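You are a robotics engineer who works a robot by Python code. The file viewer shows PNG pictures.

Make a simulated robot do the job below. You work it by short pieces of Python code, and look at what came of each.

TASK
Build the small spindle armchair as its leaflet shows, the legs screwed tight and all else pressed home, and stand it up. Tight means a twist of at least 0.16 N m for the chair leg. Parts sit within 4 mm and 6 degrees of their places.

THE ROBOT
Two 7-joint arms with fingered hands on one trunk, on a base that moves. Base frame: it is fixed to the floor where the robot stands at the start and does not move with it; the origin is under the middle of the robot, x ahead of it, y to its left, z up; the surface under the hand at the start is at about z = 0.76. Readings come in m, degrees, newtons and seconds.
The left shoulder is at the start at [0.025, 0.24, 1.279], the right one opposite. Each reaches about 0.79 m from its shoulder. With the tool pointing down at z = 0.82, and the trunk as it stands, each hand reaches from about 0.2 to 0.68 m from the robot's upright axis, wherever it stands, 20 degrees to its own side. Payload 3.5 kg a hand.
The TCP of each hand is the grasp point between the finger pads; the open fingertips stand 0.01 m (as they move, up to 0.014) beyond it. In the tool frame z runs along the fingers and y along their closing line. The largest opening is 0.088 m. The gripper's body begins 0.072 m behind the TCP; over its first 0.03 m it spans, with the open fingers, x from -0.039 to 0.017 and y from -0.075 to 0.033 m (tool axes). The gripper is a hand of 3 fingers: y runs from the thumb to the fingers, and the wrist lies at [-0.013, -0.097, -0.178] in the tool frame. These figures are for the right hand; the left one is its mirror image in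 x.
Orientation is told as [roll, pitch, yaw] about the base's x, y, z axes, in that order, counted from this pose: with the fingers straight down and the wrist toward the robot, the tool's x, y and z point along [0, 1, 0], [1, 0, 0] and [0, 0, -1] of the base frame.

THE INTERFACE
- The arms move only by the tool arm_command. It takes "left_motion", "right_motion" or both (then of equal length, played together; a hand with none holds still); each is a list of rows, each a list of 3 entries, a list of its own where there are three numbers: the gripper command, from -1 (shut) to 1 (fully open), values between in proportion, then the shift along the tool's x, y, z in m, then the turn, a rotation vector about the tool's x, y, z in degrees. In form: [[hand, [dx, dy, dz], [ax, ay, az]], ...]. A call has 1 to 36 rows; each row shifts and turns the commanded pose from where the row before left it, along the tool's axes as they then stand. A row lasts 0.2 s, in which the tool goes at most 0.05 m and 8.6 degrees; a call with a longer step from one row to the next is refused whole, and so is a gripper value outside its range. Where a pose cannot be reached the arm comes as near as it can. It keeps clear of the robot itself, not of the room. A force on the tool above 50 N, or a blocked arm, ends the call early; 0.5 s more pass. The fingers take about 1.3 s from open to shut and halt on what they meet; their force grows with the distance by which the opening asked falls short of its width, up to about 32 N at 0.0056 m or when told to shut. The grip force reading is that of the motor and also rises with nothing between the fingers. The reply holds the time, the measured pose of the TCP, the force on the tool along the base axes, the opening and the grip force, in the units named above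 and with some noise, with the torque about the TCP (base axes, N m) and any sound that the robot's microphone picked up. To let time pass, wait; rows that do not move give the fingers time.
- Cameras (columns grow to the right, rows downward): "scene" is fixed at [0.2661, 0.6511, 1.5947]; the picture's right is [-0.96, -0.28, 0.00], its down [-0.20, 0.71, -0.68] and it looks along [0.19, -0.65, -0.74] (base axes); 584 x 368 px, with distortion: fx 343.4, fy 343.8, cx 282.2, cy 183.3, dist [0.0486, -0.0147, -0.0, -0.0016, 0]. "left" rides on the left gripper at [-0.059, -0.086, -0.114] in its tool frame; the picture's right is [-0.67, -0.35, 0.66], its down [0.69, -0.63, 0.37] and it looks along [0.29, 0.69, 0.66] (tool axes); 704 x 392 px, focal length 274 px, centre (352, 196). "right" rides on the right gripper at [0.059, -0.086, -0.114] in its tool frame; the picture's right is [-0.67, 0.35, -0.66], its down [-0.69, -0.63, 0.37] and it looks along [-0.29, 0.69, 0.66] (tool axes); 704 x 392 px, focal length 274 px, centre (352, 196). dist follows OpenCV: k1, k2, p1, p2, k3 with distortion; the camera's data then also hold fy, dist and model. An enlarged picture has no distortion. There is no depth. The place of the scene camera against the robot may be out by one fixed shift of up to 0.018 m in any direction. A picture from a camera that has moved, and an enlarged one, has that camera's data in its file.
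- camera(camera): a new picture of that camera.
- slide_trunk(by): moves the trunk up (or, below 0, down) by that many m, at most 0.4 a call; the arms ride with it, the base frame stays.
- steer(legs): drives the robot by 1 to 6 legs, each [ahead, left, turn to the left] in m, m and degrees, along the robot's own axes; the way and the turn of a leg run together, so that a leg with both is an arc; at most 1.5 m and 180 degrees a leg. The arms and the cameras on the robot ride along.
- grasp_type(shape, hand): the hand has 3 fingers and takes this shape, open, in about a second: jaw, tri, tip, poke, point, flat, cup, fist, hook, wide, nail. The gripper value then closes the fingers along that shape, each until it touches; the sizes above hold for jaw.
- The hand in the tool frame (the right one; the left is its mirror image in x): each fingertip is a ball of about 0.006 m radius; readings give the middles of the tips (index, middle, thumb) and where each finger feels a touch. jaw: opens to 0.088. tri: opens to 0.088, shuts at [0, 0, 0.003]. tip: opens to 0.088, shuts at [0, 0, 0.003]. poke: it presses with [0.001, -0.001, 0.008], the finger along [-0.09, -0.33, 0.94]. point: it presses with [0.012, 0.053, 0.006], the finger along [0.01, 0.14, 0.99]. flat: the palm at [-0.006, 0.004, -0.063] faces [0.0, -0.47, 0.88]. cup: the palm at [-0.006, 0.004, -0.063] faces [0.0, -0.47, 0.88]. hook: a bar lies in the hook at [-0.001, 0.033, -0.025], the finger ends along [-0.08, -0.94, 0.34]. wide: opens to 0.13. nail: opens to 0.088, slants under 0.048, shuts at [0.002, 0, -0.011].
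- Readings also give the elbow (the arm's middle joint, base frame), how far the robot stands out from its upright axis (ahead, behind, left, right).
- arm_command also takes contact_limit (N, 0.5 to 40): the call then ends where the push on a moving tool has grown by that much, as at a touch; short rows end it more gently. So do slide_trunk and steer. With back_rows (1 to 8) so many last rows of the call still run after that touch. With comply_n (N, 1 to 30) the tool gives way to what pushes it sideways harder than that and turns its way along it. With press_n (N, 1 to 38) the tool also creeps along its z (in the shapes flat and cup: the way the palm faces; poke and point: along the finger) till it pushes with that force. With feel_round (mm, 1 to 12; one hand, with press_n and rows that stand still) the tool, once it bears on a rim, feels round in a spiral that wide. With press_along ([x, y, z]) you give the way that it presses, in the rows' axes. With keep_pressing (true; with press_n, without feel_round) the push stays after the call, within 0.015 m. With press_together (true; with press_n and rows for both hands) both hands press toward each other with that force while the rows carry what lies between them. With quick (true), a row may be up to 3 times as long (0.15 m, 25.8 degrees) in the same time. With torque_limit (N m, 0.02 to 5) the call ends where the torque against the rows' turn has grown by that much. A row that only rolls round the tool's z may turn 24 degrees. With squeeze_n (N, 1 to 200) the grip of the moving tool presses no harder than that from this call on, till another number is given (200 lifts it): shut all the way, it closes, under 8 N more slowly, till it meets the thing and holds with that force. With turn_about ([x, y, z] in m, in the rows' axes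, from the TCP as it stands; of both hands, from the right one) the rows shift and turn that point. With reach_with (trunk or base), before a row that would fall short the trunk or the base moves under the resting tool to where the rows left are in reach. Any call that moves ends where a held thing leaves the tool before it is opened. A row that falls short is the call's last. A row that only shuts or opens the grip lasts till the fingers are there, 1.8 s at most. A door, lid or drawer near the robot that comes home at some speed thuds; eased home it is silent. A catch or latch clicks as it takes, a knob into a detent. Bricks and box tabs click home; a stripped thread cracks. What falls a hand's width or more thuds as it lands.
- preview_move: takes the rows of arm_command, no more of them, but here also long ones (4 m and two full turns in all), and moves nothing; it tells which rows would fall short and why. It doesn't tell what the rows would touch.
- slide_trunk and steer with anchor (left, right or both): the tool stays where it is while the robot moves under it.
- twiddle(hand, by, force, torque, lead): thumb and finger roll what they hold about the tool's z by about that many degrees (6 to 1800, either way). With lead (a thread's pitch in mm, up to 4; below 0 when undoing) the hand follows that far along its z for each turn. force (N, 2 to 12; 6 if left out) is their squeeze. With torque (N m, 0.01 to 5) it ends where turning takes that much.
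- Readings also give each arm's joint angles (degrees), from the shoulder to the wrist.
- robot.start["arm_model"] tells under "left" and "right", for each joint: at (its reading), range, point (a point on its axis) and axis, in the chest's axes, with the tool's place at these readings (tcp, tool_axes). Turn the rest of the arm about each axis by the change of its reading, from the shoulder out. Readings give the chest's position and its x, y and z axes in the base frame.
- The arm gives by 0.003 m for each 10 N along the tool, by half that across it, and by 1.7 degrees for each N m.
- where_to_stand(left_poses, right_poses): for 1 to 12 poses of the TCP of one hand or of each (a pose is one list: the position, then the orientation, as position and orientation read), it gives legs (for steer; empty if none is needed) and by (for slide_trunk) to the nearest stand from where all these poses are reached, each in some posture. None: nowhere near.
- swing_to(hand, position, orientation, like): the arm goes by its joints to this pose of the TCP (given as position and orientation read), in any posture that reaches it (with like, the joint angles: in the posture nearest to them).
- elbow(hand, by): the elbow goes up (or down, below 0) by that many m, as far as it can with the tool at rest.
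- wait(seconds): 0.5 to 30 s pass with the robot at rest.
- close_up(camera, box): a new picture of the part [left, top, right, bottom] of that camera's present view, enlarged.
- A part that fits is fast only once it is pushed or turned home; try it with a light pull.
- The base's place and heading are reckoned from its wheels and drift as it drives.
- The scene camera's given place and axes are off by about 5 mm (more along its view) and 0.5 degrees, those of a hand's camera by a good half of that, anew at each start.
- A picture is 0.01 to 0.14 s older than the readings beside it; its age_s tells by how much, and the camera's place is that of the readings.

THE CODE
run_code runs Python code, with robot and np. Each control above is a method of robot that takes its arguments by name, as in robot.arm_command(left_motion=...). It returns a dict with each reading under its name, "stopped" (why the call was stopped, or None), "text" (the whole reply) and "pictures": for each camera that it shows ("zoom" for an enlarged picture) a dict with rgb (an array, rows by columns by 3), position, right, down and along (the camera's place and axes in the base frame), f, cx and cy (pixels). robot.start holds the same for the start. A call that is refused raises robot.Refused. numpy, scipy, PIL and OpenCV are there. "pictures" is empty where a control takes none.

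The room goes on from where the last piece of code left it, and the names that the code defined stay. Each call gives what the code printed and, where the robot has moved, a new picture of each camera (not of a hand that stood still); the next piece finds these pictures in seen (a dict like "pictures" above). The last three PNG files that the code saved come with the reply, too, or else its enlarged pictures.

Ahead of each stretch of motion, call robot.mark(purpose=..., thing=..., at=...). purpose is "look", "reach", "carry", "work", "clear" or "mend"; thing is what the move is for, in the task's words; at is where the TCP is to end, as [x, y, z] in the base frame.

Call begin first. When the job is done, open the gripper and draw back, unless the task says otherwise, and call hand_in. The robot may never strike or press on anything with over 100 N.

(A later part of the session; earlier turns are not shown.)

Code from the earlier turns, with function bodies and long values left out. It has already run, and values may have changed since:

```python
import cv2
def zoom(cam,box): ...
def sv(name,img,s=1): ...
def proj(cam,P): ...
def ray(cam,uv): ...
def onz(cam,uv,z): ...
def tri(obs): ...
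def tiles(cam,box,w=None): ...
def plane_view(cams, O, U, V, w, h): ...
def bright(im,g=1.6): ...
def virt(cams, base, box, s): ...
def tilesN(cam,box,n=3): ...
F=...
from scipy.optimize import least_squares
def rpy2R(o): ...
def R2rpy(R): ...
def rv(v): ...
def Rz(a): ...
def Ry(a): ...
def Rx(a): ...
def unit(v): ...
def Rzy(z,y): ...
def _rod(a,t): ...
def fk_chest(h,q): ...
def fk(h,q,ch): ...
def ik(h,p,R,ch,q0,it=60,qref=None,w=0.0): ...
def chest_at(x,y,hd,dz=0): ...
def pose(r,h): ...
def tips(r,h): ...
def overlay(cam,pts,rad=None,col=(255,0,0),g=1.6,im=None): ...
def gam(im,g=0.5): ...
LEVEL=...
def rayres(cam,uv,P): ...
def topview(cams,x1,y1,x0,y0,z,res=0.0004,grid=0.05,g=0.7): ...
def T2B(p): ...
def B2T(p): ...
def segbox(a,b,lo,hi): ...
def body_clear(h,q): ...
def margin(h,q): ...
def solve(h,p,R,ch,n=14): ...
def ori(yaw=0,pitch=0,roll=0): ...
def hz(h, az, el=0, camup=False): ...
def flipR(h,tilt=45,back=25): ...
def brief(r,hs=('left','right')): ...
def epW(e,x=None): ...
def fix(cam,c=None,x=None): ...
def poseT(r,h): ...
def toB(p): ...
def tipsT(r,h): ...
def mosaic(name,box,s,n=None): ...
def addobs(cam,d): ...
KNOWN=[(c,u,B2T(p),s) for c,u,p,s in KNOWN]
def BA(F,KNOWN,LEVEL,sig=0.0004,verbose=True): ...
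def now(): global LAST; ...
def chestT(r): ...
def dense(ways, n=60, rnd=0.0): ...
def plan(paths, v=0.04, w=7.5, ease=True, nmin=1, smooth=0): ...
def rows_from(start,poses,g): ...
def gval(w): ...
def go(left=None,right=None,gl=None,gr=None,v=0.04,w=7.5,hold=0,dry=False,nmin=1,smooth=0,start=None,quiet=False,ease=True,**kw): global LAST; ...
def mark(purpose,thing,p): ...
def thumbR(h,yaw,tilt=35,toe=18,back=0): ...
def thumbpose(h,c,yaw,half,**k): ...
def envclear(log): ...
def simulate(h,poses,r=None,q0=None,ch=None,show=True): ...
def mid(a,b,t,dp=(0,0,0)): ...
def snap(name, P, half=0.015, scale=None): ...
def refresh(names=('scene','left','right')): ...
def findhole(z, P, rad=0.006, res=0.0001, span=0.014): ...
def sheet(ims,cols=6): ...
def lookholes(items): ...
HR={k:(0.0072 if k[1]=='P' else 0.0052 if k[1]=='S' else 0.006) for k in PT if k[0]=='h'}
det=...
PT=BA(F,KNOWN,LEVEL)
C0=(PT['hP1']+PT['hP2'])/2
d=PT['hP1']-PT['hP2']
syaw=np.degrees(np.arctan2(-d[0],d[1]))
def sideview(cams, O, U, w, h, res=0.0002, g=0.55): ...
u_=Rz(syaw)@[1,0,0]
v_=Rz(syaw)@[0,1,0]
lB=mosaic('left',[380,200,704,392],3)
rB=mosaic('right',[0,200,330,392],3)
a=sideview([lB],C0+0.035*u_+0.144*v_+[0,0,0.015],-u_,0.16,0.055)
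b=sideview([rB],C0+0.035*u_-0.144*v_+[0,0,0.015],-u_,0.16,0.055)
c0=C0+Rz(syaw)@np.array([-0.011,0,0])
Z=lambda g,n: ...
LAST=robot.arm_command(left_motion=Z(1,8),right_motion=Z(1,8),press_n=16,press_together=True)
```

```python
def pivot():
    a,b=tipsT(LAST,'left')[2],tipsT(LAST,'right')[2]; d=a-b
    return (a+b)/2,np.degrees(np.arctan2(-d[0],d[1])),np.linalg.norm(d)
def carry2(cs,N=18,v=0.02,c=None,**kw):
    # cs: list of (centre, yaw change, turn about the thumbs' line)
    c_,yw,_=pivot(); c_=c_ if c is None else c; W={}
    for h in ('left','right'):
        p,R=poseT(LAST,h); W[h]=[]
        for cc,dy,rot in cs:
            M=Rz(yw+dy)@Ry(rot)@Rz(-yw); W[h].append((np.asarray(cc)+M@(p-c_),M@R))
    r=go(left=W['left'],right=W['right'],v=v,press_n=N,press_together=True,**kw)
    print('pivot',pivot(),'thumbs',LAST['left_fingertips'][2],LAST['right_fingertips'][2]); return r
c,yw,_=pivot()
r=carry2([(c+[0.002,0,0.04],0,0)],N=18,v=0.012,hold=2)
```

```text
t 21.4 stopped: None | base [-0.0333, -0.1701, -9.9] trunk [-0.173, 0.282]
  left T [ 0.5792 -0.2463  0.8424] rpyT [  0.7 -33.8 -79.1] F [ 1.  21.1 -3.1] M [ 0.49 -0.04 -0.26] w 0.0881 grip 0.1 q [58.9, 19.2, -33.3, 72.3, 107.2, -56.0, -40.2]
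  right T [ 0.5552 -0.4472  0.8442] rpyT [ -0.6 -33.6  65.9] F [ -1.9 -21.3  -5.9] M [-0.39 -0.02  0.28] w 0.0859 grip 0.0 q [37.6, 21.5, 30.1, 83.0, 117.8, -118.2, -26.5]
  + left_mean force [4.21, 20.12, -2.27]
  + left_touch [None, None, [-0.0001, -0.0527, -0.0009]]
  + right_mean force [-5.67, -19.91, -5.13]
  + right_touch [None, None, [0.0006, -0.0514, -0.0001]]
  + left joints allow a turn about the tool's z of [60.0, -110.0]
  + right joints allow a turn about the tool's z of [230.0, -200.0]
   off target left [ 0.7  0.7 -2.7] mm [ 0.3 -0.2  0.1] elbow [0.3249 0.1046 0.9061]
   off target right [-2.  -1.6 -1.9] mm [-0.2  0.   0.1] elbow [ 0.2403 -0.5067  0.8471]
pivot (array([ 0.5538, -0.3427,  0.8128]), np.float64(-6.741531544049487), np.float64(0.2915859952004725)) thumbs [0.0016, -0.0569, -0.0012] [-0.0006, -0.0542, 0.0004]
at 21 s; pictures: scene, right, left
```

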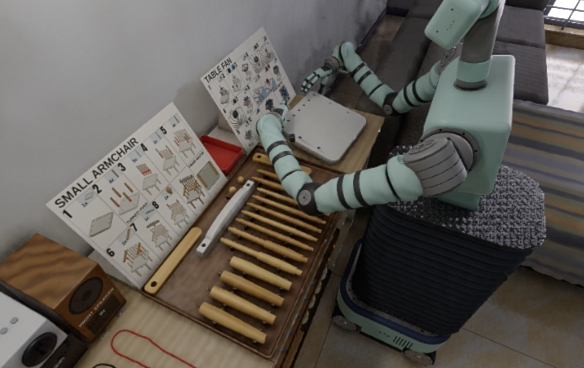

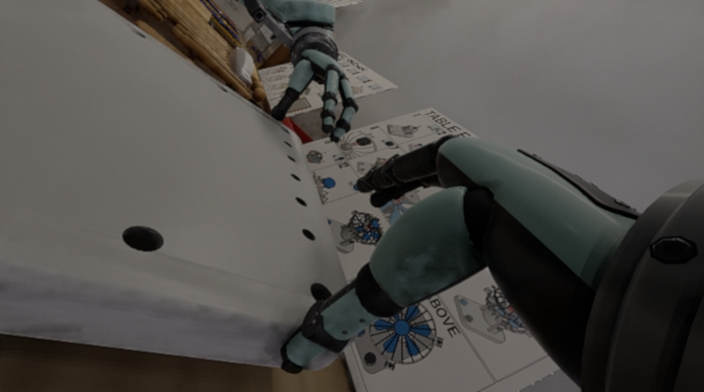

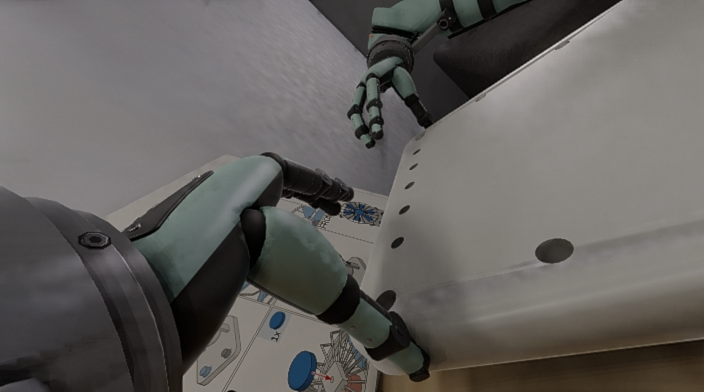

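```python
Rs=Rz(syaw)
for k in HR: print(k,Rs.T@(PT[k]-C0))
SEAT={'hP1':[0,0.122,0],'hP2':[0,-0.122,0],'hA1':[-0.0765,0.122,0],'hA2':[-0.1545,0.122,0],'hA3':[-0.0765,-0.122,0],'hA4':[-0.1545,-0.122,0]}
for i in range(5): SEAT[f'hS{i+1}']=[0,0.076-0.038*i,0]
SEAT={k:np.array(v,float) for k,v in SEAT.items()}
from scipy.ndimage import map_coordinates as mc
from scipy.optimize import minimize
def findhole(z,P,rad=0.006,res=0.0001,span=0.016,Rp=np.eye(3)):
    n=int(2*span/res); c=fix(z); a,b=Rp[:,0],Rp[:,1]; O=P+span*a+span*b
    im=plane_view([c],O,-res*b,-res*a,n,n)
    g=cv2.GaussianBlur(im.astype(np.float32).mean(2),(0,0),2)
    gy,gx=np.gradient(g); th=np.linspace(0,2*np.pi,72,endpoint=False); cs,sn=np.cos(th),np.sin(th)
    def score(u,v,r):
        X=u+r*cs; Y=v+r*sn; gr=mc(gx,[Y,X],order=1)*cs+mc(gy,[Y,X],order=1)*sn
        return np.mean(np.sign(gr)*np.sqrt(np.abs(gr)))
    r0=rad/res; m=int(r0*0.8)
    U,Vv=np.meshgrid(np.arange(m,n-m,3),np.arange(m,n-m,3)); X=np.clip((U[...,None]+r0*cs).astype(int),0,n-1); Y=np.clip((Vv[...,None]+r0*sn).astype(int),0,n-1)
    g2=cv2.GaussianBlur(g,(0,0),3); hy,hx=np.gradient(g2); gr=hx[Y,X]*cs+hy[Y,X]*sn; S=(np.sign(gr)*np.sqrt(np.abs(gr))).mean(-1); i=np.unravel_index(S.argmax(),S.shape)
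    x0=np.array([U[i],Vv[i],r0],float)
    s=minimize(lambda x:-score(*x),x0,method='Nelder-Mead',options=dict(initial_simplex=x0+np.r_[[[0,0,0]],2*np.eye(3)])); u,v,r_=s.x
    Q=O-res*b*u-res*a*v
    o=gam(im,0.6).copy(); cv2.circle(o,(int(u),int(v)),int(abs(r_)),(255,0,0),1); cv2.drawMarker(o,(n//2,n//2),(0,255,255),cv2.MARKER_CROSS,8,1)
    return proj(c,Q)[0],Q,r_*res,-s.fun,o
def fitbody(model,rads,pose0,items,Rp=np.eye(3),level=False,minscore=1.5,save='a.png',span=0.016):
    p0,R0_=pose0; obs=[]; ims=[]
    for name,k in items:
        P=p0+R0_@model[k]; z=snap(name,P,half=span)
        if z is None: continue
        uv,Q,r_,sc_,o=findhole(z,P,rads[k],Rp=R0_@Rp,span=span); ok=sc_>minscore and abs(r_/rads[k]-1)<0.15
        cv2.putText(o,f"{name} {k} r{r_*1000:.1f} s{sc_:.1f} {'' if ok else 'X'}",(3,14),0,0.5,(255,255,0),1); ims.append(o)
        if ok: obs.append((k,fix(z),uv,name,z))
    if save and ims: sv(save,sheet(ims,5),0.8)
    def ps(x): return (p0+x[:3],rv(x[3:])@R0_)
    def res(x):
        p,R=ps(x); pr=np.array([.02,.02,.02,10,10,10.]) if not level else np.array([.02,.02,level,.05,.05,10.])
        return np.concatenate([rayres(c,uv,p+R@model[k])/0.0005 for k,c,uv,n,z in obs]+[x/pr])
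    s=least_squares(res,np.zeros(6),loss='soft_l1',x_scale=[.001]*3+[.1]*3)
    print('fit shift',np.round(s.x[:3]*1000,1),'turn',np.round(s.x[3:],2),'res mm',{n+k:round(float(np.linalg.norm(s.fun[2*i:2*i+2])*0.5),1) for i,(k,c,uv,n,z) in enumerate(obs)})
    return ps(s.x),obs
def seat_guess(ang):
    c,yw,_=pivot(); R=Rz(yw)@Ry(-ang); return (c+R@np.array([0.011,0,0.0135]),R)
refresh(('left','right'))
sp,ob=fitbody(SEAT,HR,seat_guess(9.3),[('left',k) for k in ['hA1','hS1','hS2','hS3']]+[('right',k) for k in ['hA3','hS5','hS4','hS3']])
for h in ('left','right'): print(h,'thumb in seat frame',sp[1].T@(tipsT(LAST,h)[2]-sp[0]))
```

```text
hP1 [-0.      0.1219 -0.    ]
hS1 [ 0.0002  0.0758 -0.0002]
hS4 [ 0.0001 -0.038   0.    ]
hS5 [-0.     -0.0759 -0.    ]
hP2 [ 0.     -0.1219  0.    ]
hS2 [ 0.0001  0.0378 -0.0001]
hS3 [ 0.0001 -0.     -0.0001]
hA1 [-0.0767  0.1218 -0.0001]
hA2 [-0.1545  0.122  -0.    ]
hA4 [-0.1547 -0.1216 -0.    ]
hA3 [-0.077  -0.1216 -0.0001]
fit shift [ 1.7 -2.5 -0.8] turn [-0.66  0.01  0.28] res mm {'lefthA1': 0.1, 'lefthS1': 0.4, 'lefthS2': 0.2, 'lefthS3': 0.7, 'righthA3': 0.1, 'righthS5': 0.2, 'righthS4': 0.2, 'righthS3': 0.6}
left thumb in seat frame [-0.012   0.1483 -0.0119]
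right thumb in seat frame [-0.0136 -0.1433 -0.0129]
at 21 s; pictures: a.png
```

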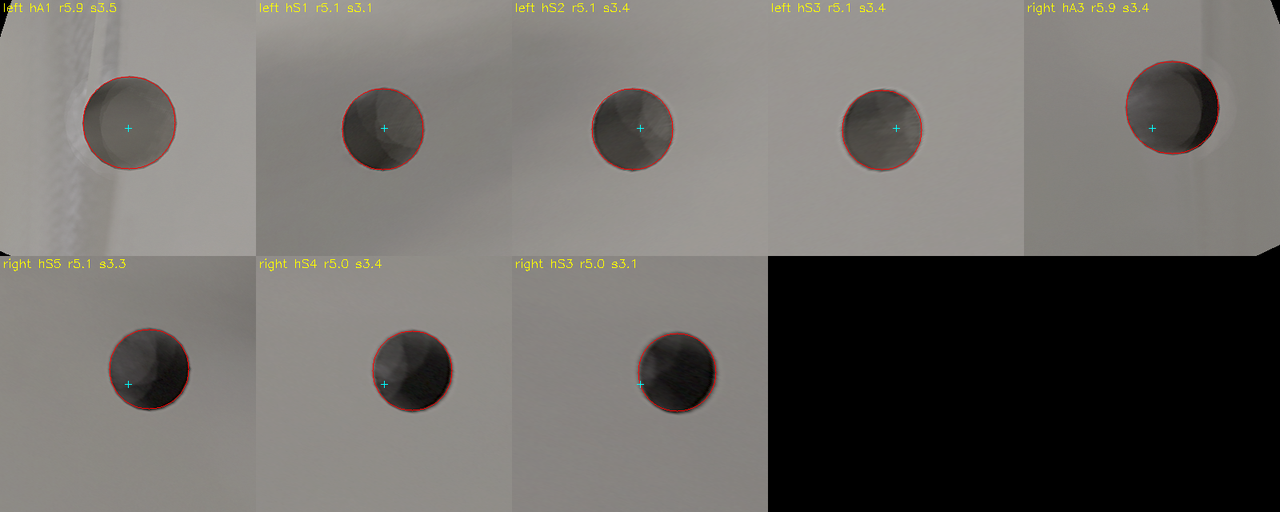

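```python
def carry2(cs,N=20,v=0.02,**kw):
    # cs: list of (centre, yaw change, turn about the thumbs' line, more lean)
    c_,yw,_=pivot(); W={}
    for h in ('left','right'):
        p,R=poseT(LAST,h); t=tipsT(LAST,h)[2]; s=1 if h=='left' else -1; W[h]=[]
        for cc,dy,rot,lean in cs:
            M=Rz(yw+dy)@Ry(rot)@Rx(-s*lean)@Rz(-yw); W[h].append((np.asarray(cc)+Rz(dy)@(t-c_)+M@(p-t),M@R))
    if kw.get('dry'): return go(left=W['left'],right=W['right'],v=v,**kw)
    r=go(left=W['left'],right=W['right'],v=v,press_n=N,press_together=True,**kw)
    print('pivot',pivot(),'thumbs',LAST['left_fingertips'][2],LAST['right_fingertips'][2]); return r
_brief=brief
def brief(r,hs=('left','right')):
    print('t',r['clock'],'stopped:',r['stopped'],'| trunk',r['trunk travel left (down, up)'])
    for h in hs:
        mf=r.get(h+'_mean force')
        print(' ',h,'T',poseT(r,h)[0],'rpy',np.round(R2rpy(poseT(r,h)[1]),1),'F',np.round(B2T(r[h+'_wrist_force']),1),*(['mean',np.round(B2T(mf),2)] if mf is not None else []),'M',np.round(B2T(r[h+'_torque']),2),'w',r[h+'_gripper_width'],'grip',r[h+'_finger_force'],'q',np.round(r[h+'_joint angles']).astype(int).tolist())
        if r.get(h+'_touch'): print('     touch',r[h+'_touch'])
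    known=set(robot.start.keys())
    for k in r:
        if k not in known and not k.endswith(('mean force','_touch',"tool's z of")): print('  +',k,r[k])
    extra=[l for l in r['text'].split('\n') if l.split(':')[0] not in r]
    if extra: print('  text:',extra)
mark('carry','seat',poseT(LAST,'left')[0]+[0.03,0,0.18])
r=carry2([([0.575,-0.345,0.94],4.5,0,7)],N=21,v=0.02,hold=2)
refresh(('left','right'))
sp,ob=fitbody(SEAT,HR,seat_guess(49),[('left',k) for k in ['hA1','hA2','hS1','hS2','hS3']]+[('right',k) for k in ['hA3','hA4','hS5','hS4','hS3']])
for h in ('left','right'): print(h,'thumb in seat frame',sp[1].T@(tipsT(LAST,h)[2]-sp[0]))
```

```text
t 23.9 stopped: None | trunk [-0.173, 0.282]
  left T [ 0.5924 -0.2393  0.9745] rpy [ -2.  -40.2 -73.2] F [ 0.2 22.3 -5. ] mean [ 0.43 23.38 -4.8 ] M [ 0.6  -0.1  -0.28] w 0.0881 grip 0.0 q [67, 25, -30, 82, 105, -54, -22]
     touch [None, None, [0.0002, -0.0507, 0.0019]]
  right T [ 0.5838 -0.4554  0.9781] rpy [  2.  -40.   69.1] F [ -1.7 -20.9  -3.1] mean [ -1.63 -23.19  -3.94] M [-0.62 -0.02  0.25] w 0.0859 grip 0.1 q [51, 35, 24, 75, 133, -118, -16]
     touch [None, None, [0.0009, -0.0507, 0.0012]]
   off target left [ 0.3  2.6 -0.5] mm [ 0.2  0.  -0.2] elbow [0.348  0.1217 0.9504]
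   off target right [ 0.2 -3.2  1.7] mm [-0.3 -0.   0.3] elbow [ 0.2913 -0.5523  0.9223]
pivot (array([ 0.5756, -0.3466,  0.9421]), np.float64(-2.3874833365370325), np.float64(0.2939832585396843)) thumbs [0.0012, -0.0536, -0.0001] [-0.0001, -0.0529, -0.0002]
fit shift [ 4.3 -1.1 -0.9] turn [-0.59 -1.36  0.57] res mm {'lefthA1': 0.4, 'lefthS1': 0.4, 'lefthS2': 0.4, 'lefthS3': 0.8, 'righthA3': 0.8, 'righthS5': 0.2, 'righthS4': 0.3, 'righthS3': 0.6}
left thumb in seat frame [-0.0131  0.1481 -0.0109]
right thumb in seat frame [-0.0137 -0.1459 -0.0077]
at 24 s; pictures: scene, right, left, a.png
```

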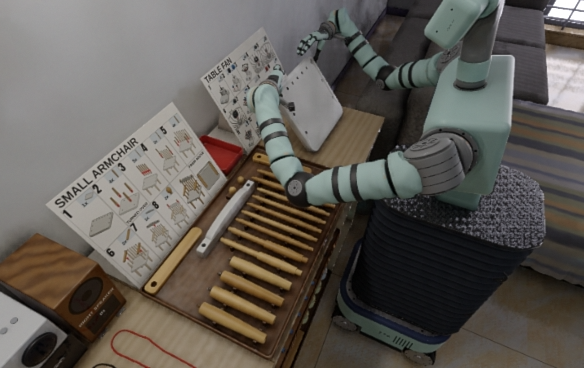

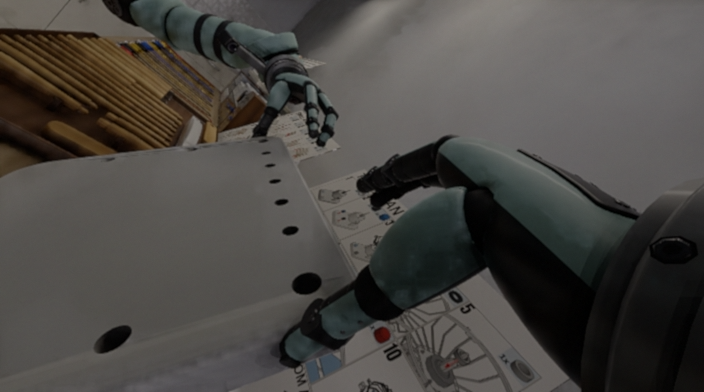

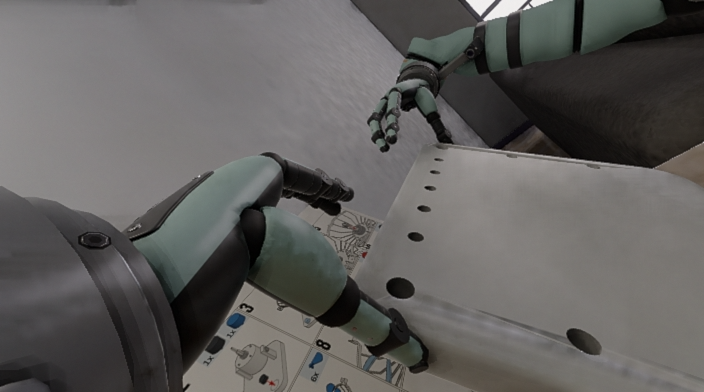

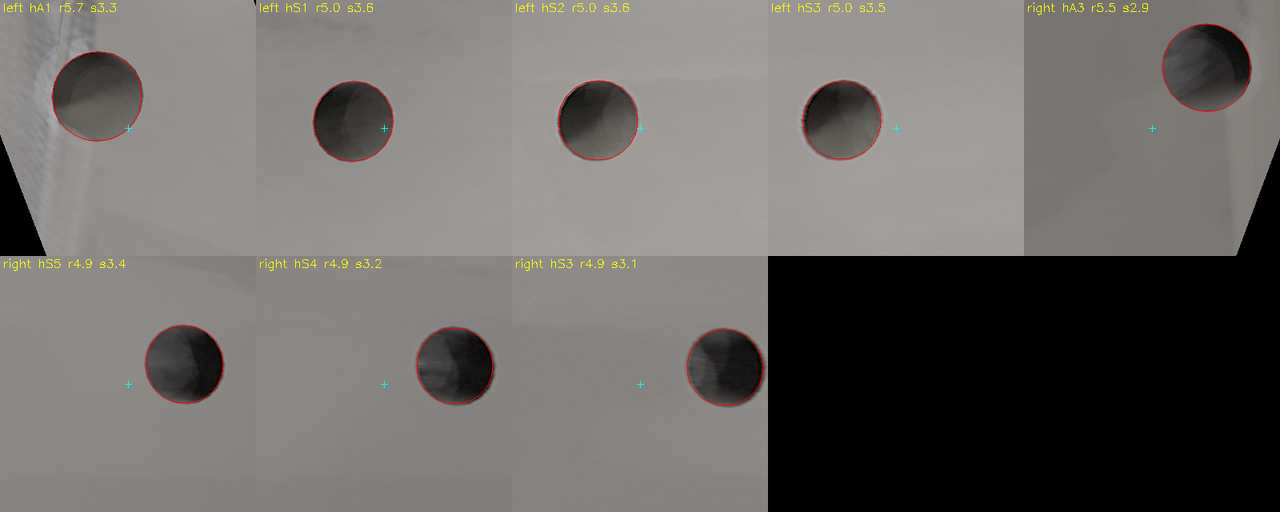

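```python
ims=[]
for h in ('left','right'):
    t=tipsT(LAST,h)[2]; z=snap(h,t,half=0.035); c=fix(z); im=gam(z['rgb'],0.5).copy(); s=1 if h=='left' else -1
    for w_,col in ((0,(255,0,0)),(-0.0135,(0,255,0)),(-0.027,(0,128,255))):
        q=proj(c,[sp[0]+sp[1]@np.array([u,s*0.1425,w_]) for u in (-0.05,0.004)]); cv2.line(im,tuple(q[0].astype(int)),tuple(q[1].astype(int)),col,1)
    p,R=poseT(LAST,h); im=overlay(c,[t],0.006,im=im); im=overlay(c,[p+R@np.array(LAST[h+'_touch'][2])],None,col=(255,255,0),im=im); ims.append(im)
    print(h,'touch in seat frame',sp[1].T@(p+R@np.array(LAST[h+'_touch'][2])-sp[0]))
sv('a.png',np.hstack(ims))
```

```text
left touch in seat frame [-0.0128  0.1445 -0.0107]
right touch in seat frame [-0.0135 -0.1431 -0.0073]
at 24 s; pictures: a.png
```

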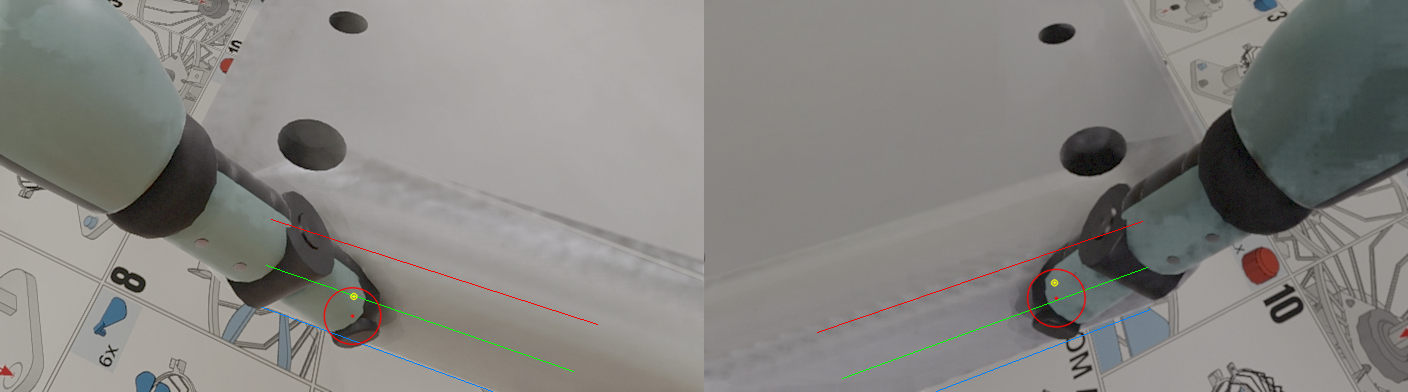

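```python
ZT=0.761
print('low corner',sp[0]+sp[1]@np.array([-0.2375+0.004,0,-0.023])-[0,0,0.004])
L_=0.2245
def over(th,xc,w):   # pivot when the seat stands at th degrees on a rounded corner whose centre is at xc; w = pivot's offset from that corner across the thickness
    t=np.radians(th); return np.array([xc+(L_-0.004)*np.cos(t)-w*np.sin(t),-0.347,ZT+0.004+(L_-0.004)*np.sin(t)+w*np.cos(t)])
w1=0.023-0.009; w2=-0.005
xc=0.525
cs=[(over(68,xc,w1),2.4,0,0),(over(79,xc,w1)-[0,0,0.001],2.4,0,0),(over(90,xc,w1)-[0,0,0.0015],2.4,0,0),(over(104,xc-0.019,w2)-[0,0,0.0015],2.4,0,0)]
for c_ in cs: print(c_[0])
carry2(cs,dry=True)
r=carry2(cs,N=21,v=0.018,hold=2)
```

```text
low corner [ 0.4458 -0.3452  0.7598]
[ 0.5946 -0.347   0.9747]
[ 0.5533 -0.347   0.9831]
[ 0.511 -0.347  0.984]
[ 0.4575 -0.347   0.9787]
left err 0.0001 margin 27 body 0.134 low elbow [0.3307 0.1779 0.9448] q end [ 61.  35. -35. 117.  80. -51.  17.]
    room clearance of forearm (np.float64(0.095), array([0.3307, 0.1779, 0.9448]))
right err 0.0001 margin 18 body 0.163 low elbow [ 0.225  -0.5927  0.891 ] q end [  35.   40.   29.  102.  146. -116.   -1.]
    room clearance of forearm (np.float64(0.051), array([ 0.225 , -0.5927,  0.891 ]))
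10 rows; every row is in reach
left fingertips at the last pose, as now bent (base frame): [[0.422, -0.361, 1.045], [0.436, -0.36, 1.045], [0.414, -0.283, 0.978]]
right fingertips at the last pose, as now bent (base frame): [[0.403, -0.487, 1.045], [0.416, -0.492, 1.045], [0.37, -0.557, 0.979]]
t 26.6 stopped: stopped in row 11 (right hand): the arm was blocked (forearm on something outside); the commanded pose is now the measured one | trunk [-0.173, 0.281]
  left T [ 0.4869 -0.2339  1.0139] rpy [ -1.5 -39.2 -71.1] F [ 0.4 17.2 -3.8] M [ 0.43 -0.06 -0.24] w 0.087 grip 0.0 q [63, 36, -35, 113, 84, -51, 14]
     touch [None, None, [-0.0033, -0.0462, 0.0038]]
  right T [ 0.4898 -0.4586  1.0163] rpy [  0.7 -39.2  72. ] F [  0.5 -17.   -5.1] M [-0.44 -0.05  0.3 ] w 0.0842 grip 0.0 q [37, 42, 26, 98, 145, -114, -5]
     touch [None, None, [0.0031, -0.046, 0.0043]]
  + the right forearm leant on something, up to 21 N 
  + stops so far 1
  + stopped in row 11 (right hand) the arm was blocked (forearm on something outside); the commanded pose is now the measured one
   off target left [17.1  5.3  2.8] mm [ 1.1 -0.   0. ] elbow [0.336  0.1803 0.9576]
   off target right [19.5 -3.2  1.6] mm [-1.1 -0.7 -0.3] elbow [ 0.2314 -0.5975  0.9047]
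pivot (array([ 0.4746, -0.3465,  0.9828]), np.float64(0.7187792277824417), np.float64(0.29288975351553026)) thumbs [-0.0024, -0.0487, 0.002] [0.0021, -0.0489, 0.0018]
at 27 s; pictures: scene, right, left
```

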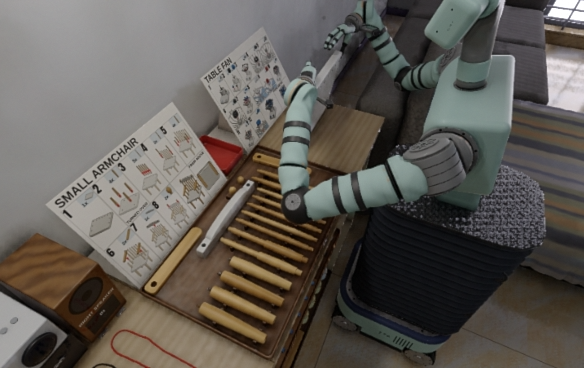

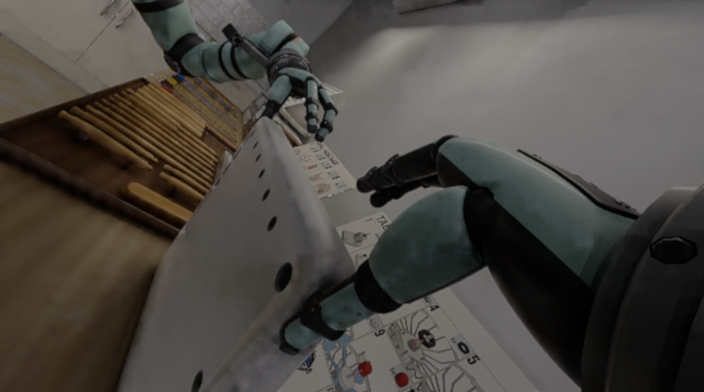

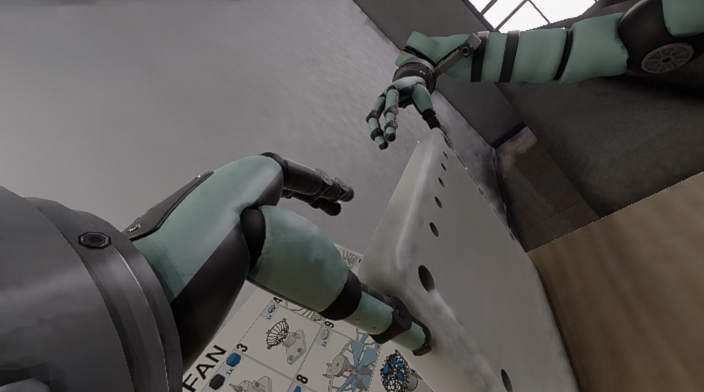

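```python
print(LAST['text'])
refresh()
lC=mosaic('left',[450,0,704,260],4); sC=mosaic('scene',[340,0,500,160],6)
sv('b.png',gam(lC['rgb'],0.45)); sv('c.png',gam(sC['rgb'],0.45))
print(fix(lC)['position'])
sp,ob=fitbody(SEAT,HR,seat_guess(97),[('left',k) for k in ['hP1','hA1','hS1','hS2','hS3']]+[('right',k) for k in ['hP2','hA3','hS5','hS4','hS3']],span=0.022)
for h in ('left','right'): print(h,'thumb in seat frame',sp[1].T@(tipsT(LAST,h)[2]-sp[0]))
print('u axis',sp[1][:,0],'bottom',sp[0]+sp[1]@np.array([-0.2375,0,0]),sp[0]+sp[1]@np.array([-0.2375,0,-0.027]))
```

```text
clock: 26.6
left_position: [0.4406, -0.3144, 1.0139]
left_orientation: [-1.5, -39.2, -80.9]
left_wrist_force: [3.3, 16.9, -3.8]
left_torque: [0.41, -0.13, -0.24]
left_gripper_width: 0.087
left_finger_force: 0.0
left_shape: jaw
left_fingertips: [[-0.0054, 0.0487, 0.002], [0.0091, 0.05, 0.0019], [-0.0024, -0.0487, 0.002]]
left_touch: [-, -, [-0.0033, -0.0462, 0.0038]]
left_joint angles: [63.4, 36.0, -34.6, 113.3, 83.8, -51.3, 13.8]
left_elbow: [0.3618, 0.1205, 0.9576]
right_position: [0.4052, -0.5364, 1.0163]
right_orientation: [0.7, -39.2, 62.2]
right_wrist_force: [-2.4, -16.8, -5.1]
right_torque: [-0.44, 0.03, 0.3]
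right_gripper_width: 0.0842
right_finger_force: 0.0
right_shape: jaw
right_fingertips: [[0.0047, 0.0492, 0.0023], [-0.009, 0.05, 0.0026], [0.0021, -0.0489, 0.0018]]
right_touch: [-, -, [0.0031, -0.046, 0.0043]]
right_joint angles: [37.4, 42.3, 26.4, 98.0, 145.3, -114.3, -4.6]
right_elbow: [0.1263, -0.6282, 0.9047]
left joints allow a turn about the tool's z of: [250.0, -100.0]
right joints allow a turn about the tool's z of: [150.0, -20.0]
the right forearm leant on something, up to 21 N
trunk travel left (down, up): [-0.173, 0.281]
robot x, y, heading: [-0.0333, -0.1701, -9.9]
stands out: [0.522, 0.247, 0.418, 0.526]
chest position: [0.0051, -0.1742, 1.0921]
chest axes: [[0.9636, -0.1621, -0.2124], [0.1662, 0.9861, 0.001], [0.2092, -0.0363, 0.9772]]
stops so far: 1
stopped in row 11 (right hand): the arm was blocked (forearm on something outside); the commanded pose is now the measured one
[ 0.3844 -0.1194  1.0583]
fit shift [ 3.8 -1.6  0.2] turn [ 0.06 -2.45  1.09] res mm {'lefthP1': 0.9, 'lefthA1': 0.2, 'lefthS1': 0.4, 'lefthS2': 0.2, 'lefthS3': 0.6, 'righthP2': 1.0, 'righthS5': 1.7, 'righthS4': 13.5, 'righthS3': 11.1}
left thumb in seat frame [-0.0128  0.1478 -0.0118]
right thumb in seat frame [-0.0095 -0.145  -0.0068]
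u axis [-0.164  -0.0053  0.9864] bottom [ 0.5026 -0.347   0.758 ] [ 0.5292 -0.3462  0.7624]
at 27 s; pictures: b.png, c.png, a.png
```

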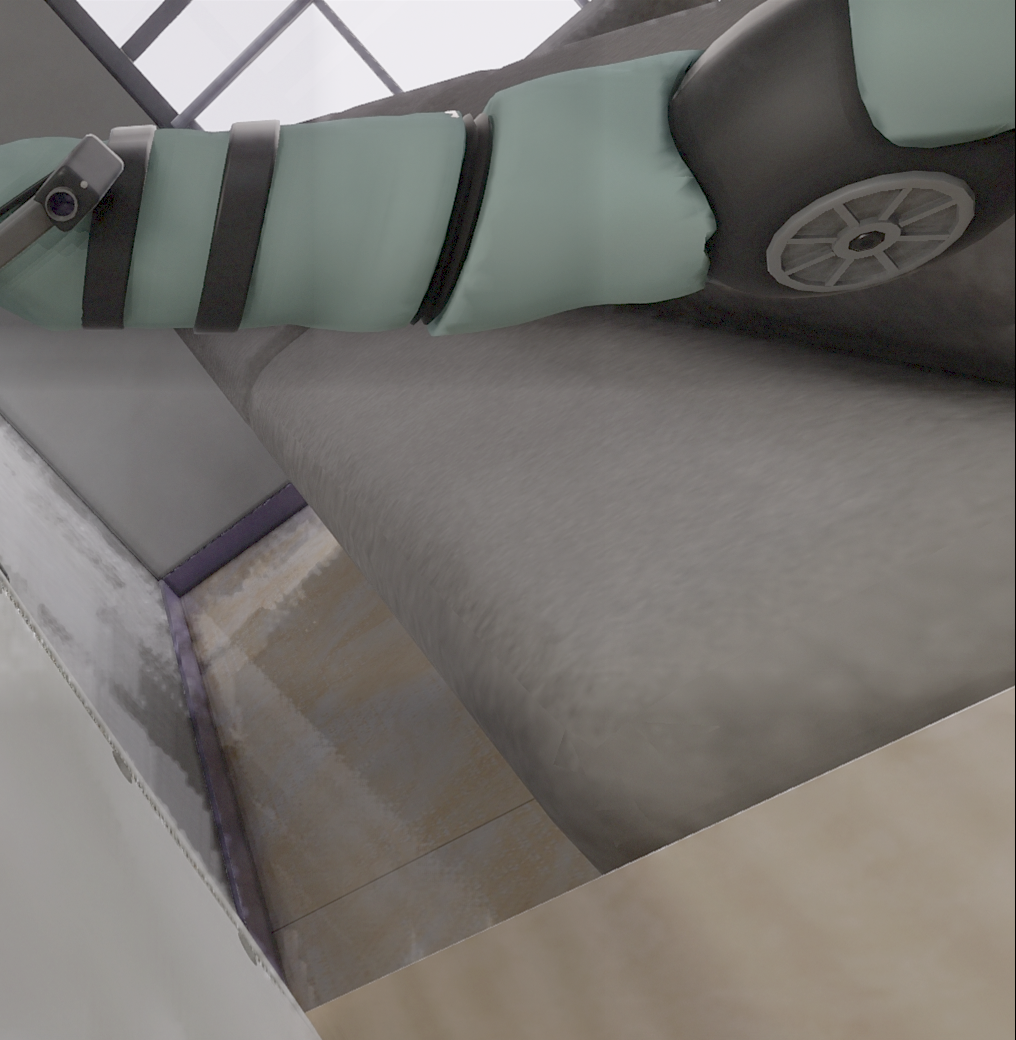

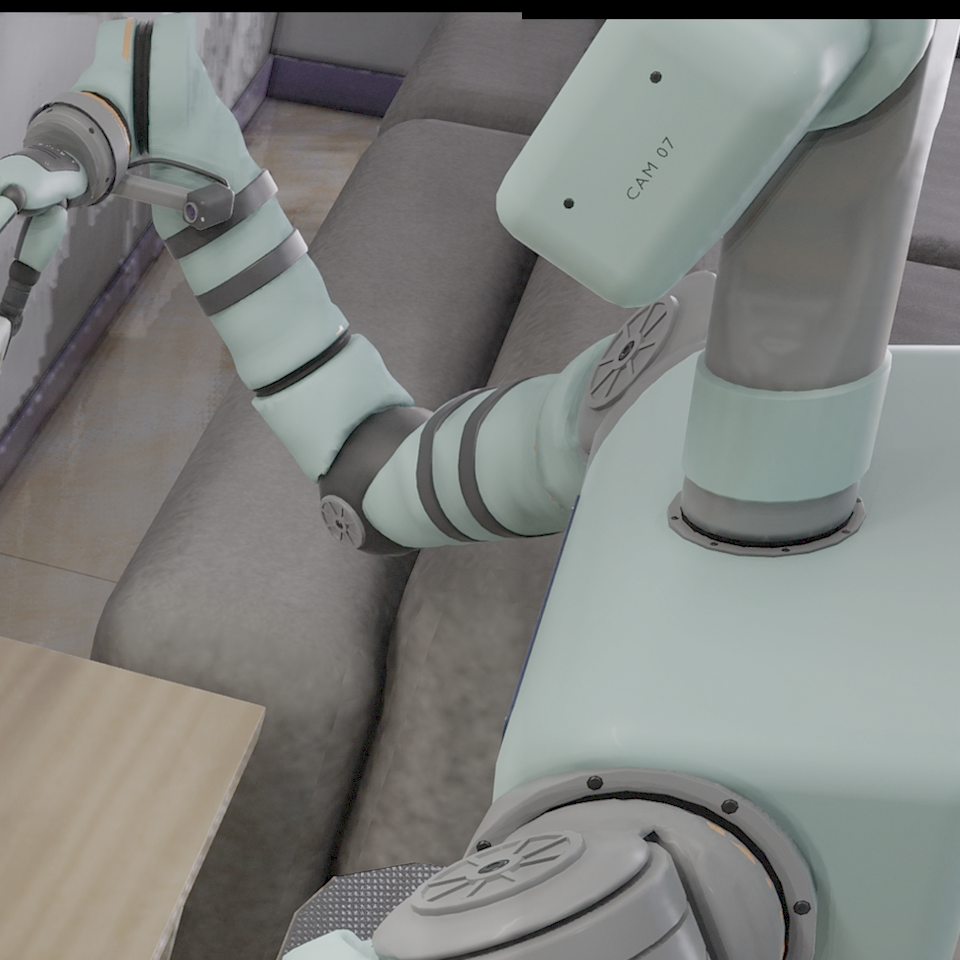

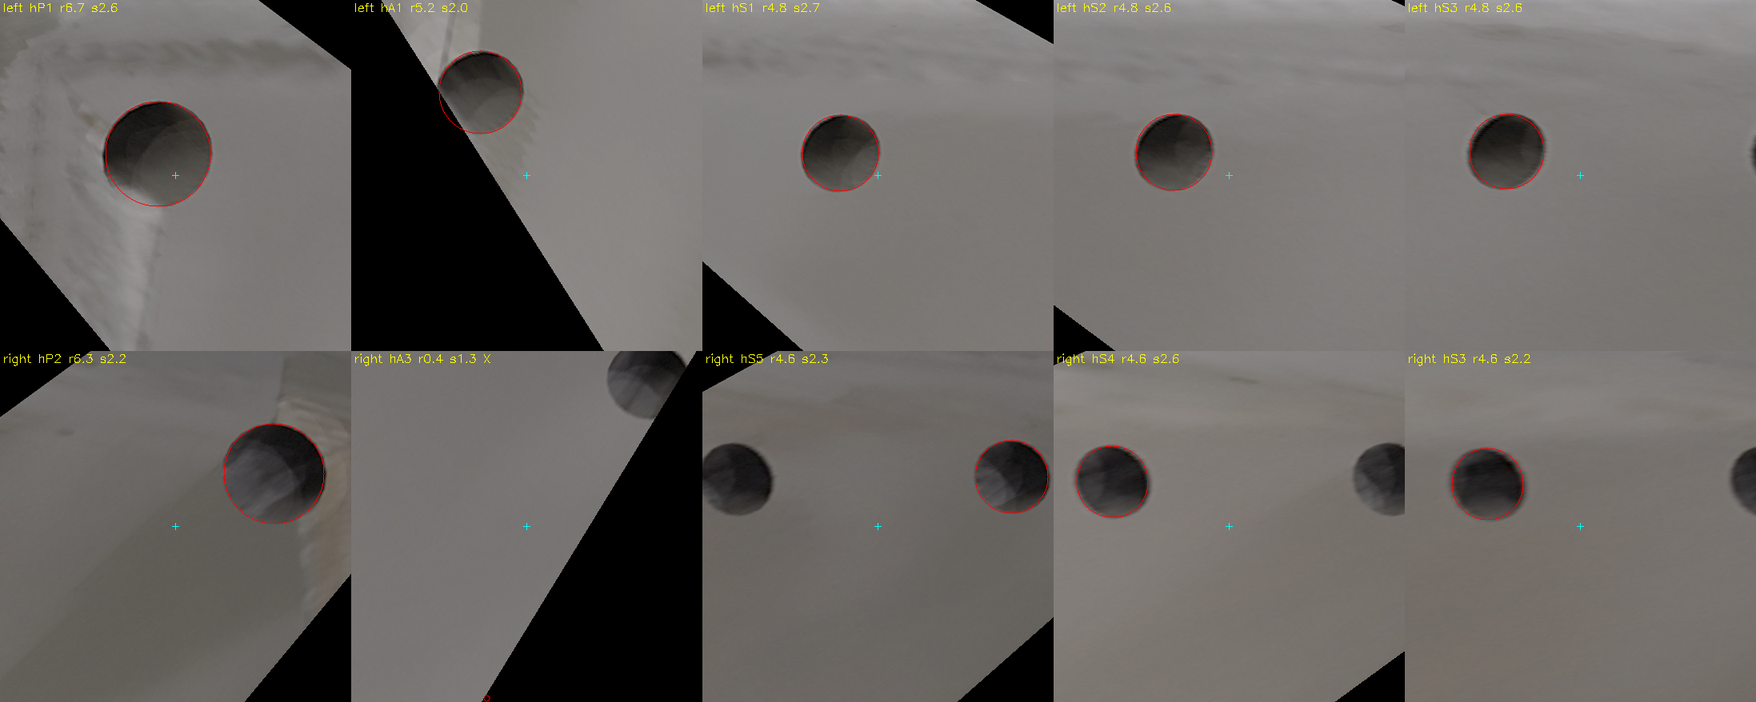

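```python
print('seam back corner',tri([(fix(lC),(245,415)),(fix(sC),(375,140))]))
print('seam top',tri([(fix(lC),(300,330)),(fix(sC),(430,120))]))
print('near corner',tri([(fix(lC),(590,690)),(fix(sC),(150,600))]))
rC=mosaic('right',[0,0,352,392],3); sv('a.png',gam(rC['rgb'],0.45))
for zz in (0.7,0.75,0.8,0.85):
    print(zz,'crease L',onz(fix(lC),(1010,380),zz),onz(fix(lC),(700,320),zz),'crease S',onz(fix(sC),(388,650),zz),onz(fix(sC),(500,350),zz))
```

```text
seam back corner (array([ 0.4007, -1.5281,  0.7467]), array([0.0002, 0.0002]))
seam top (array([ 0.3322, -1.3908,  0.8162]), array([0.0131, 0.0131]))
near corner (array([ 0.3681, -0.5793,  0.7949]), array([0.0045, 0.0045]))
0.7 crease L [ 0.1747 -0.8162  0.7   ] [ 0.1759 -1.1006  0.7   ] crease S [ 0.2121 -0.7319  0.7   ] [ 0.2168 -1.2406  0.7   ]
0.75 crease L [ 0.204  -0.7189  0.75  ] [ 0.205  -0.9637  0.75  ] crease S [ 0.2092 -0.6534  0.75  ] [ 0.2136 -1.1336  0.75  ]
0.8 crease L [ 0.2332 -0.6217  0.8   ] [ 0.2341 -0.8267  0.8   ] crease S [ 0.2063 -0.5749  0.8   ] [ 0.2104 -1.0265  0.8   ]
0.85 crease L [ 0.2625 -0.5244  0.85  ] [ 0.2632 -0.6898  0.85  ] crease S [ 0.2034 -0.4964  0.85  ] [ 0.2073 -0.9195  0.85  ]
at 27 s; pictures: a.png
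```

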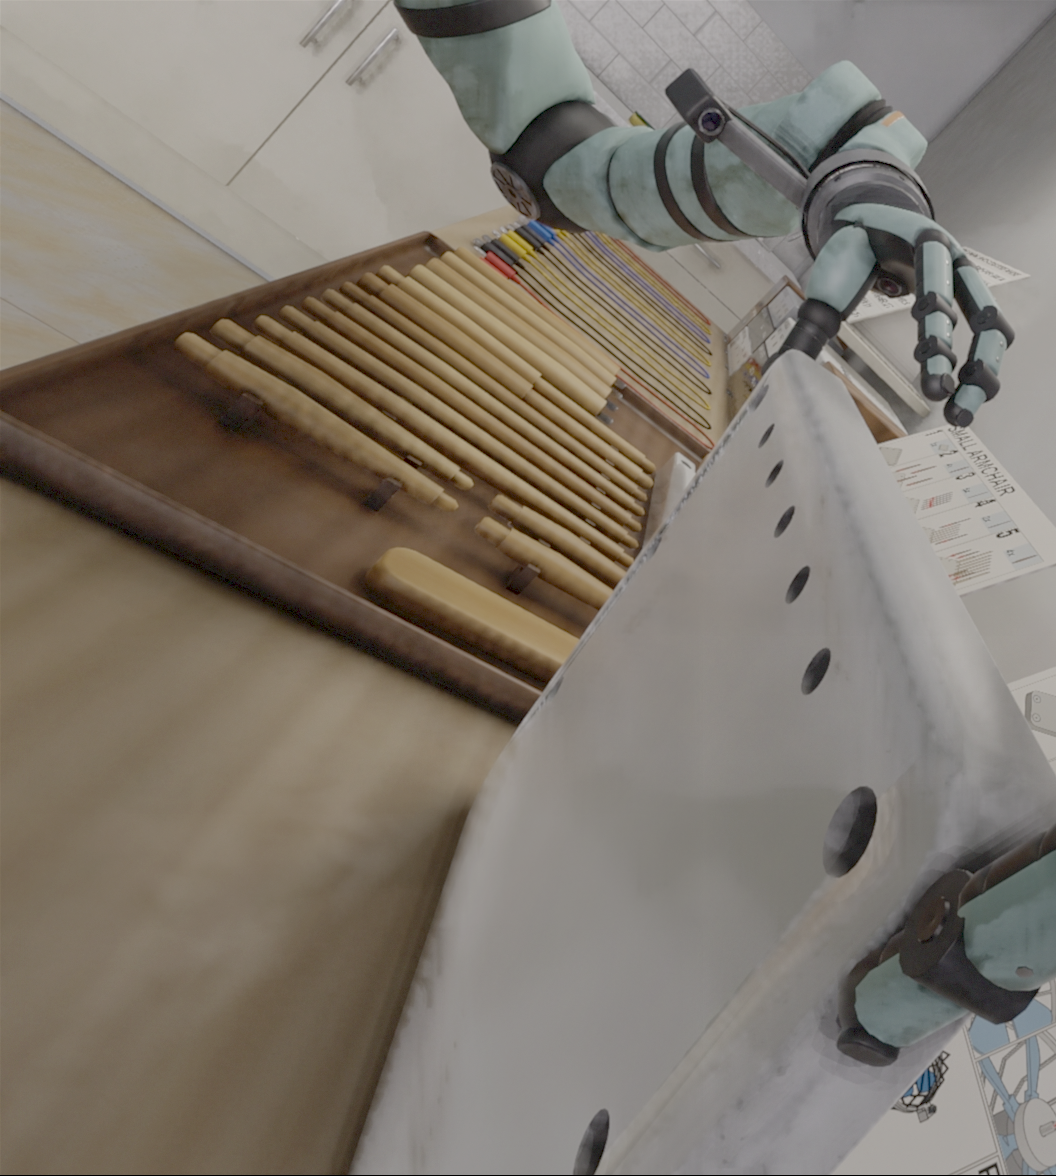

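```python
def envclear(log):
    best=(9,None)
    for l in log:
        for t in np.linspace(0,1,6):
            P=l[3]+(l[4]-l[3])*t
            d1=np.linalg.norm([max(0,0.27-P[0]),max(0,-0.535-P[1]),max(0,P[2]-(0.795 if P[1]>-0.2 else 0.762))])-0.05
            d2=np.linalg.norm([max(0,P[0]-0.44),max(0,P[1]+0.61),max(0,P[2]-0.87)])-0.05
            if min(d1,d2)<best[0]: best=(round(float(min(d1,d2)),3),P,'table' if d1<d2 else 'sofa')
    return best
mark('mend','seat',poseT(LAST,'right')[0])
LAST=robot.slide_trunk(by=0.13,anchor='both'); brief(LAST); print(pivot(),B2T(LAST['right_elbow']),B2T(LAST['left_elbow']),chestT(LAST))
```

```text
t 29.2 stopped: None | trunk [-0.303, 0.151]
  left T [ 0.4855 -0.2352  1.0138] rpy [ -1.9 -39.4 -70.9] F [-0.1 11.1  0.1] M [ 0.37  0.02 -0.14] w 0.0859 grip 0.0 q [45, 27, -41, 94, 94, -40, -23]
     touch [None, None, [-0.0017, -0.0459, 0.0036]]
  right T [ 0.4872 -0.4589  1.0172] rpy [  0.9 -39.4  72. ] F [ -0.4 -13.6  -1.2] M [-0.37 -0.04  0.16] w 0.0859 grip 0.0 q [29, 27, 25, 80, 134, -121, -25]
     touch [None, None, [0.002, -0.0472, 0.0042]]
  + stops so far 1
(array([ 0.4737, -0.3478,  0.9824]), np.float64(0.2946384488950074), np.float64(0.2943888112157822)) [ 0.1893 -0.542   1.0067] [0.2526 0.1641 1.0389] (array([-0.0123, -0.1684,  1.2282]), array([[ 0.9979, -0.0042,  0.0646],
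       [ 0.0042,  1.    , -0.0007],
       [-0.0646,  0.001 ,  0.9979]]))
at 29 s; pictures: scene
```

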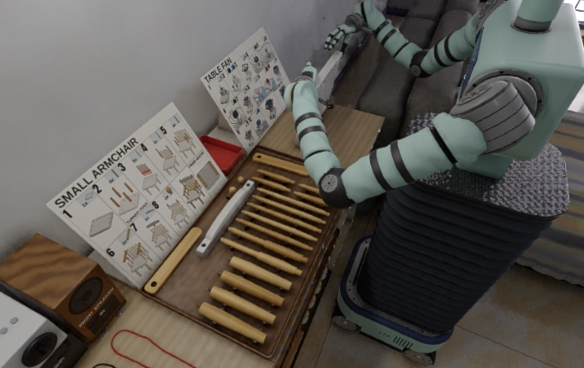

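```python
def carry3(cs,N=20,v=0.02,**kw):
    # cs: (centre, yaw, (lean,toe) left, (lean,toe) right)
    c_,yw,sep=pivot(); W={}
    for h in ('left','right'):
        t=np.array(LAST[h+'_fingertips'][2]); s=1 if h=='left' else -1; W[h]=[]
        for cc,y_,a,b in cs:
            lean,toe=a if h=='left' else b; R=thumbR(h,y_,tilt=lean,toe=toe); W[h].append((np.asarray(cc)+Rz(y_)@np.array([0,s*sep/2,0])-R@t,R))
    if kw.get('dry'): return go(left=W['left'],right=W['right'],v=v,**kw)
    r=go(left=W['left'],right=W['right'],v=v,press_n=N,press_together=True,**kw)
    print('pivot',pivot(),'thumbs',LAST['left_fingertips'][2],LAST['right_fingertips'][2]); return r
def ov(th,y): p=over(th,0.5065,-0.005); p[1]=y; return p
cs1=[(ov(108,-0.347),0,(39.5,18.5),(39.5,18.5)),(ov(119,-0.347),0,(39.5,18.5),(39,19)),(ov(129,-0.346),0,(39,18.5),(37,21)),(ov(138,-0.345),0,(38,18.5),(34,23)),(np.array([0.352,-0.342,0.87]),0,(36,18.5),(30,25))]
cs2=[(np.array([0.365,-0.339,0.82]),0,(35,18.5),(26,27)),(np.array([0.37,-0.338,0.776]),0,(35,18.5),(24,28))]
for c_ in cs1: print(c_[0])
pl=carry3(cs1+cs2,dry=True)
p,R=pl['right'][-1]
print('wrist',p+R@[-0.013,-0.097,-0.178],'flange',p+R@[-0.013,-0.064,-0.134],'camera',p+R@[0.075,-0.086,-0.114])
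```

```text
[ 0.4431 -0.347   0.9763]
[ 0.404  -0.347   0.9603]
[ 0.3716 -0.346   0.9395]
[ 0.346  -0.345   0.9163]
[ 0.352 -0.342  0.87 ]
left err 0.0002 margin 29 body 0.084 low elbow [0.1689 0.1673 0.9751] q end [ 27.  25. -57.  87. 102. -19. -63.]
    room clearance of forearm (0.052, array([ 0.3373, -0.0519,  0.8967]), 'table')
right err 0.0000 margin 27 body 0.088 low elbow [ 0.083  -0.4427  0.9309] q end [  10.    4.   35.   87.  100. -117.  -49.]
    room clearance of forearm (0.003, array([ 0.3279, -0.5933,  0.9205]), 'sofa')
16 rows; every row is in reach
left fingertips at the last pose, as now bent (base frame): [[0.339, -0.339, 0.835], [0.353, -0.338, 0.835], [0.331, -0.259, 0.778]]
right fingertips at the last pose, as now bent (base frame): [[0.338, -0.46, 0.816], [0.35, -0.468, 0.816], [0.285, -0.534, 0.776]]
wrist [ 0.3282 -0.5937  0.9207] flange [ 0.3507 -0.5513  0.8939] camera [ 0.2674 -0.5205  0.8667]
at 29 s; pictures: scene
```

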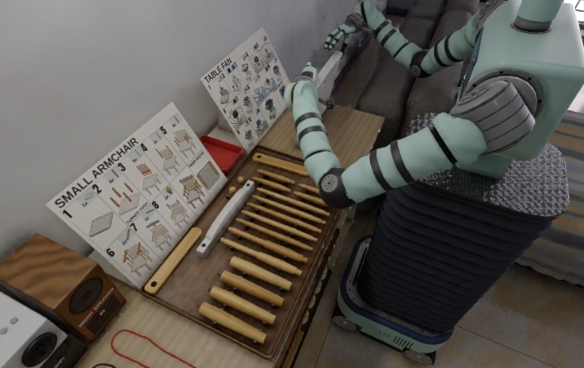

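```python
cs1=[(ov(108,-0.347),0,(39.5,18.5),(39.5,18.5)),(ov(119,-0.347),0,(39.5,18.5),(39,19)),(ov(129,-0.346),0,(39,18.5),(37,21)),(ov(138,-0.345),0,(38,18.5),(33,24)),(np.array([0.352,-0.34,0.87]),0,(36,18.5),(26,27)),(np.array([0.362,-0.337,0.825]),0,(35,18.5),(21,30))]
mark('carry','seat',[0.378,-0.225,0.805])
LAST=robot.arm_command(left_motion=Z(1,3),right_motion=Z(1,3),press_n=20,press_together=True); brief(LAST)
if not LAST['stopped']:
    r=carry3(cs1,N=21,v=0.02,hold=1)
```

```text
t 30.4 stopped: None | trunk [-0.303, 0.151]
  left T [ 0.4856 -0.2379  1.0153] rpy [ -1.9 -39.3 -70.9] F [-0.3 13.3  1. ] mean [-0.21 12.63  0.32] M [ 0.44  0.05 -0.16] w 0.0879 grip 0.1 q [45, 27, -41, 94, 93, -39, -23]
     touch [None, None, [-0.0004, -0.0499, 0.0032]]
  right T [ 0.4874 -0.4561  1.017 ] rpy [  0.7 -39.2  72. ] F [  1.1 -13.8  -1. ] mean [  0.1  -14.18  -0.84] M [-0.43 -0.    0.15] w 0.0859 grip 0.1 q [29, 27, 25, 81, 134, -121, -24]
     touch [None, None, [0.0006, -0.0486, 0.0037]]
  + stops so far 1
t 33.9 stopped: None | trunk [-0.303, 0.151]
  left T [ 0.3755 -0.2288  0.8538] rpy [  0.2 -34.7 -71.7] F [-2.4 22.6 -1.2] M [ 0.64  0.05 -0.18] w 0.0879 grip 0.1 q [30, 30, -58, 98, 76, -20, -31]
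     touch [None, None, [-0.0002, -0.0511, 0.0022]]
  right T [ 0.3855 -0.4409  0.8435] rpy [  0.2 -21.5  60.6] F [ -0.4 -22.6  -5.4] M [-0.06 -0.15  0.53] w 0.0816 grip 0.0 q [4, 10, 25, 100, 103, -112, -37]
     touch [None, None, [0.0016, -0.0462, 0.0011]]
  + stops so far 1
   off target left [ 0.5  1.3 -0.7] mm [ 0.3 -0.1 -0.1] elbow [0.1807 0.1878 0.9918]
   off target right [-0.1  0.9 -1.3] mm [ 0.5 -0.1  0.7] elbow [ 0.0566 -0.4731  0.9355]
pivot (array([ 0.3627, -0.3336,  0.8231]), np.float64(0.5014607838179324), np.float64(0.2932254726025587)) thumbs [-0.0003, -0.0539, 0.0002] [-0.0005, -0.0491, 0.0025]
at 34 s; pictures: scene, right, left
```

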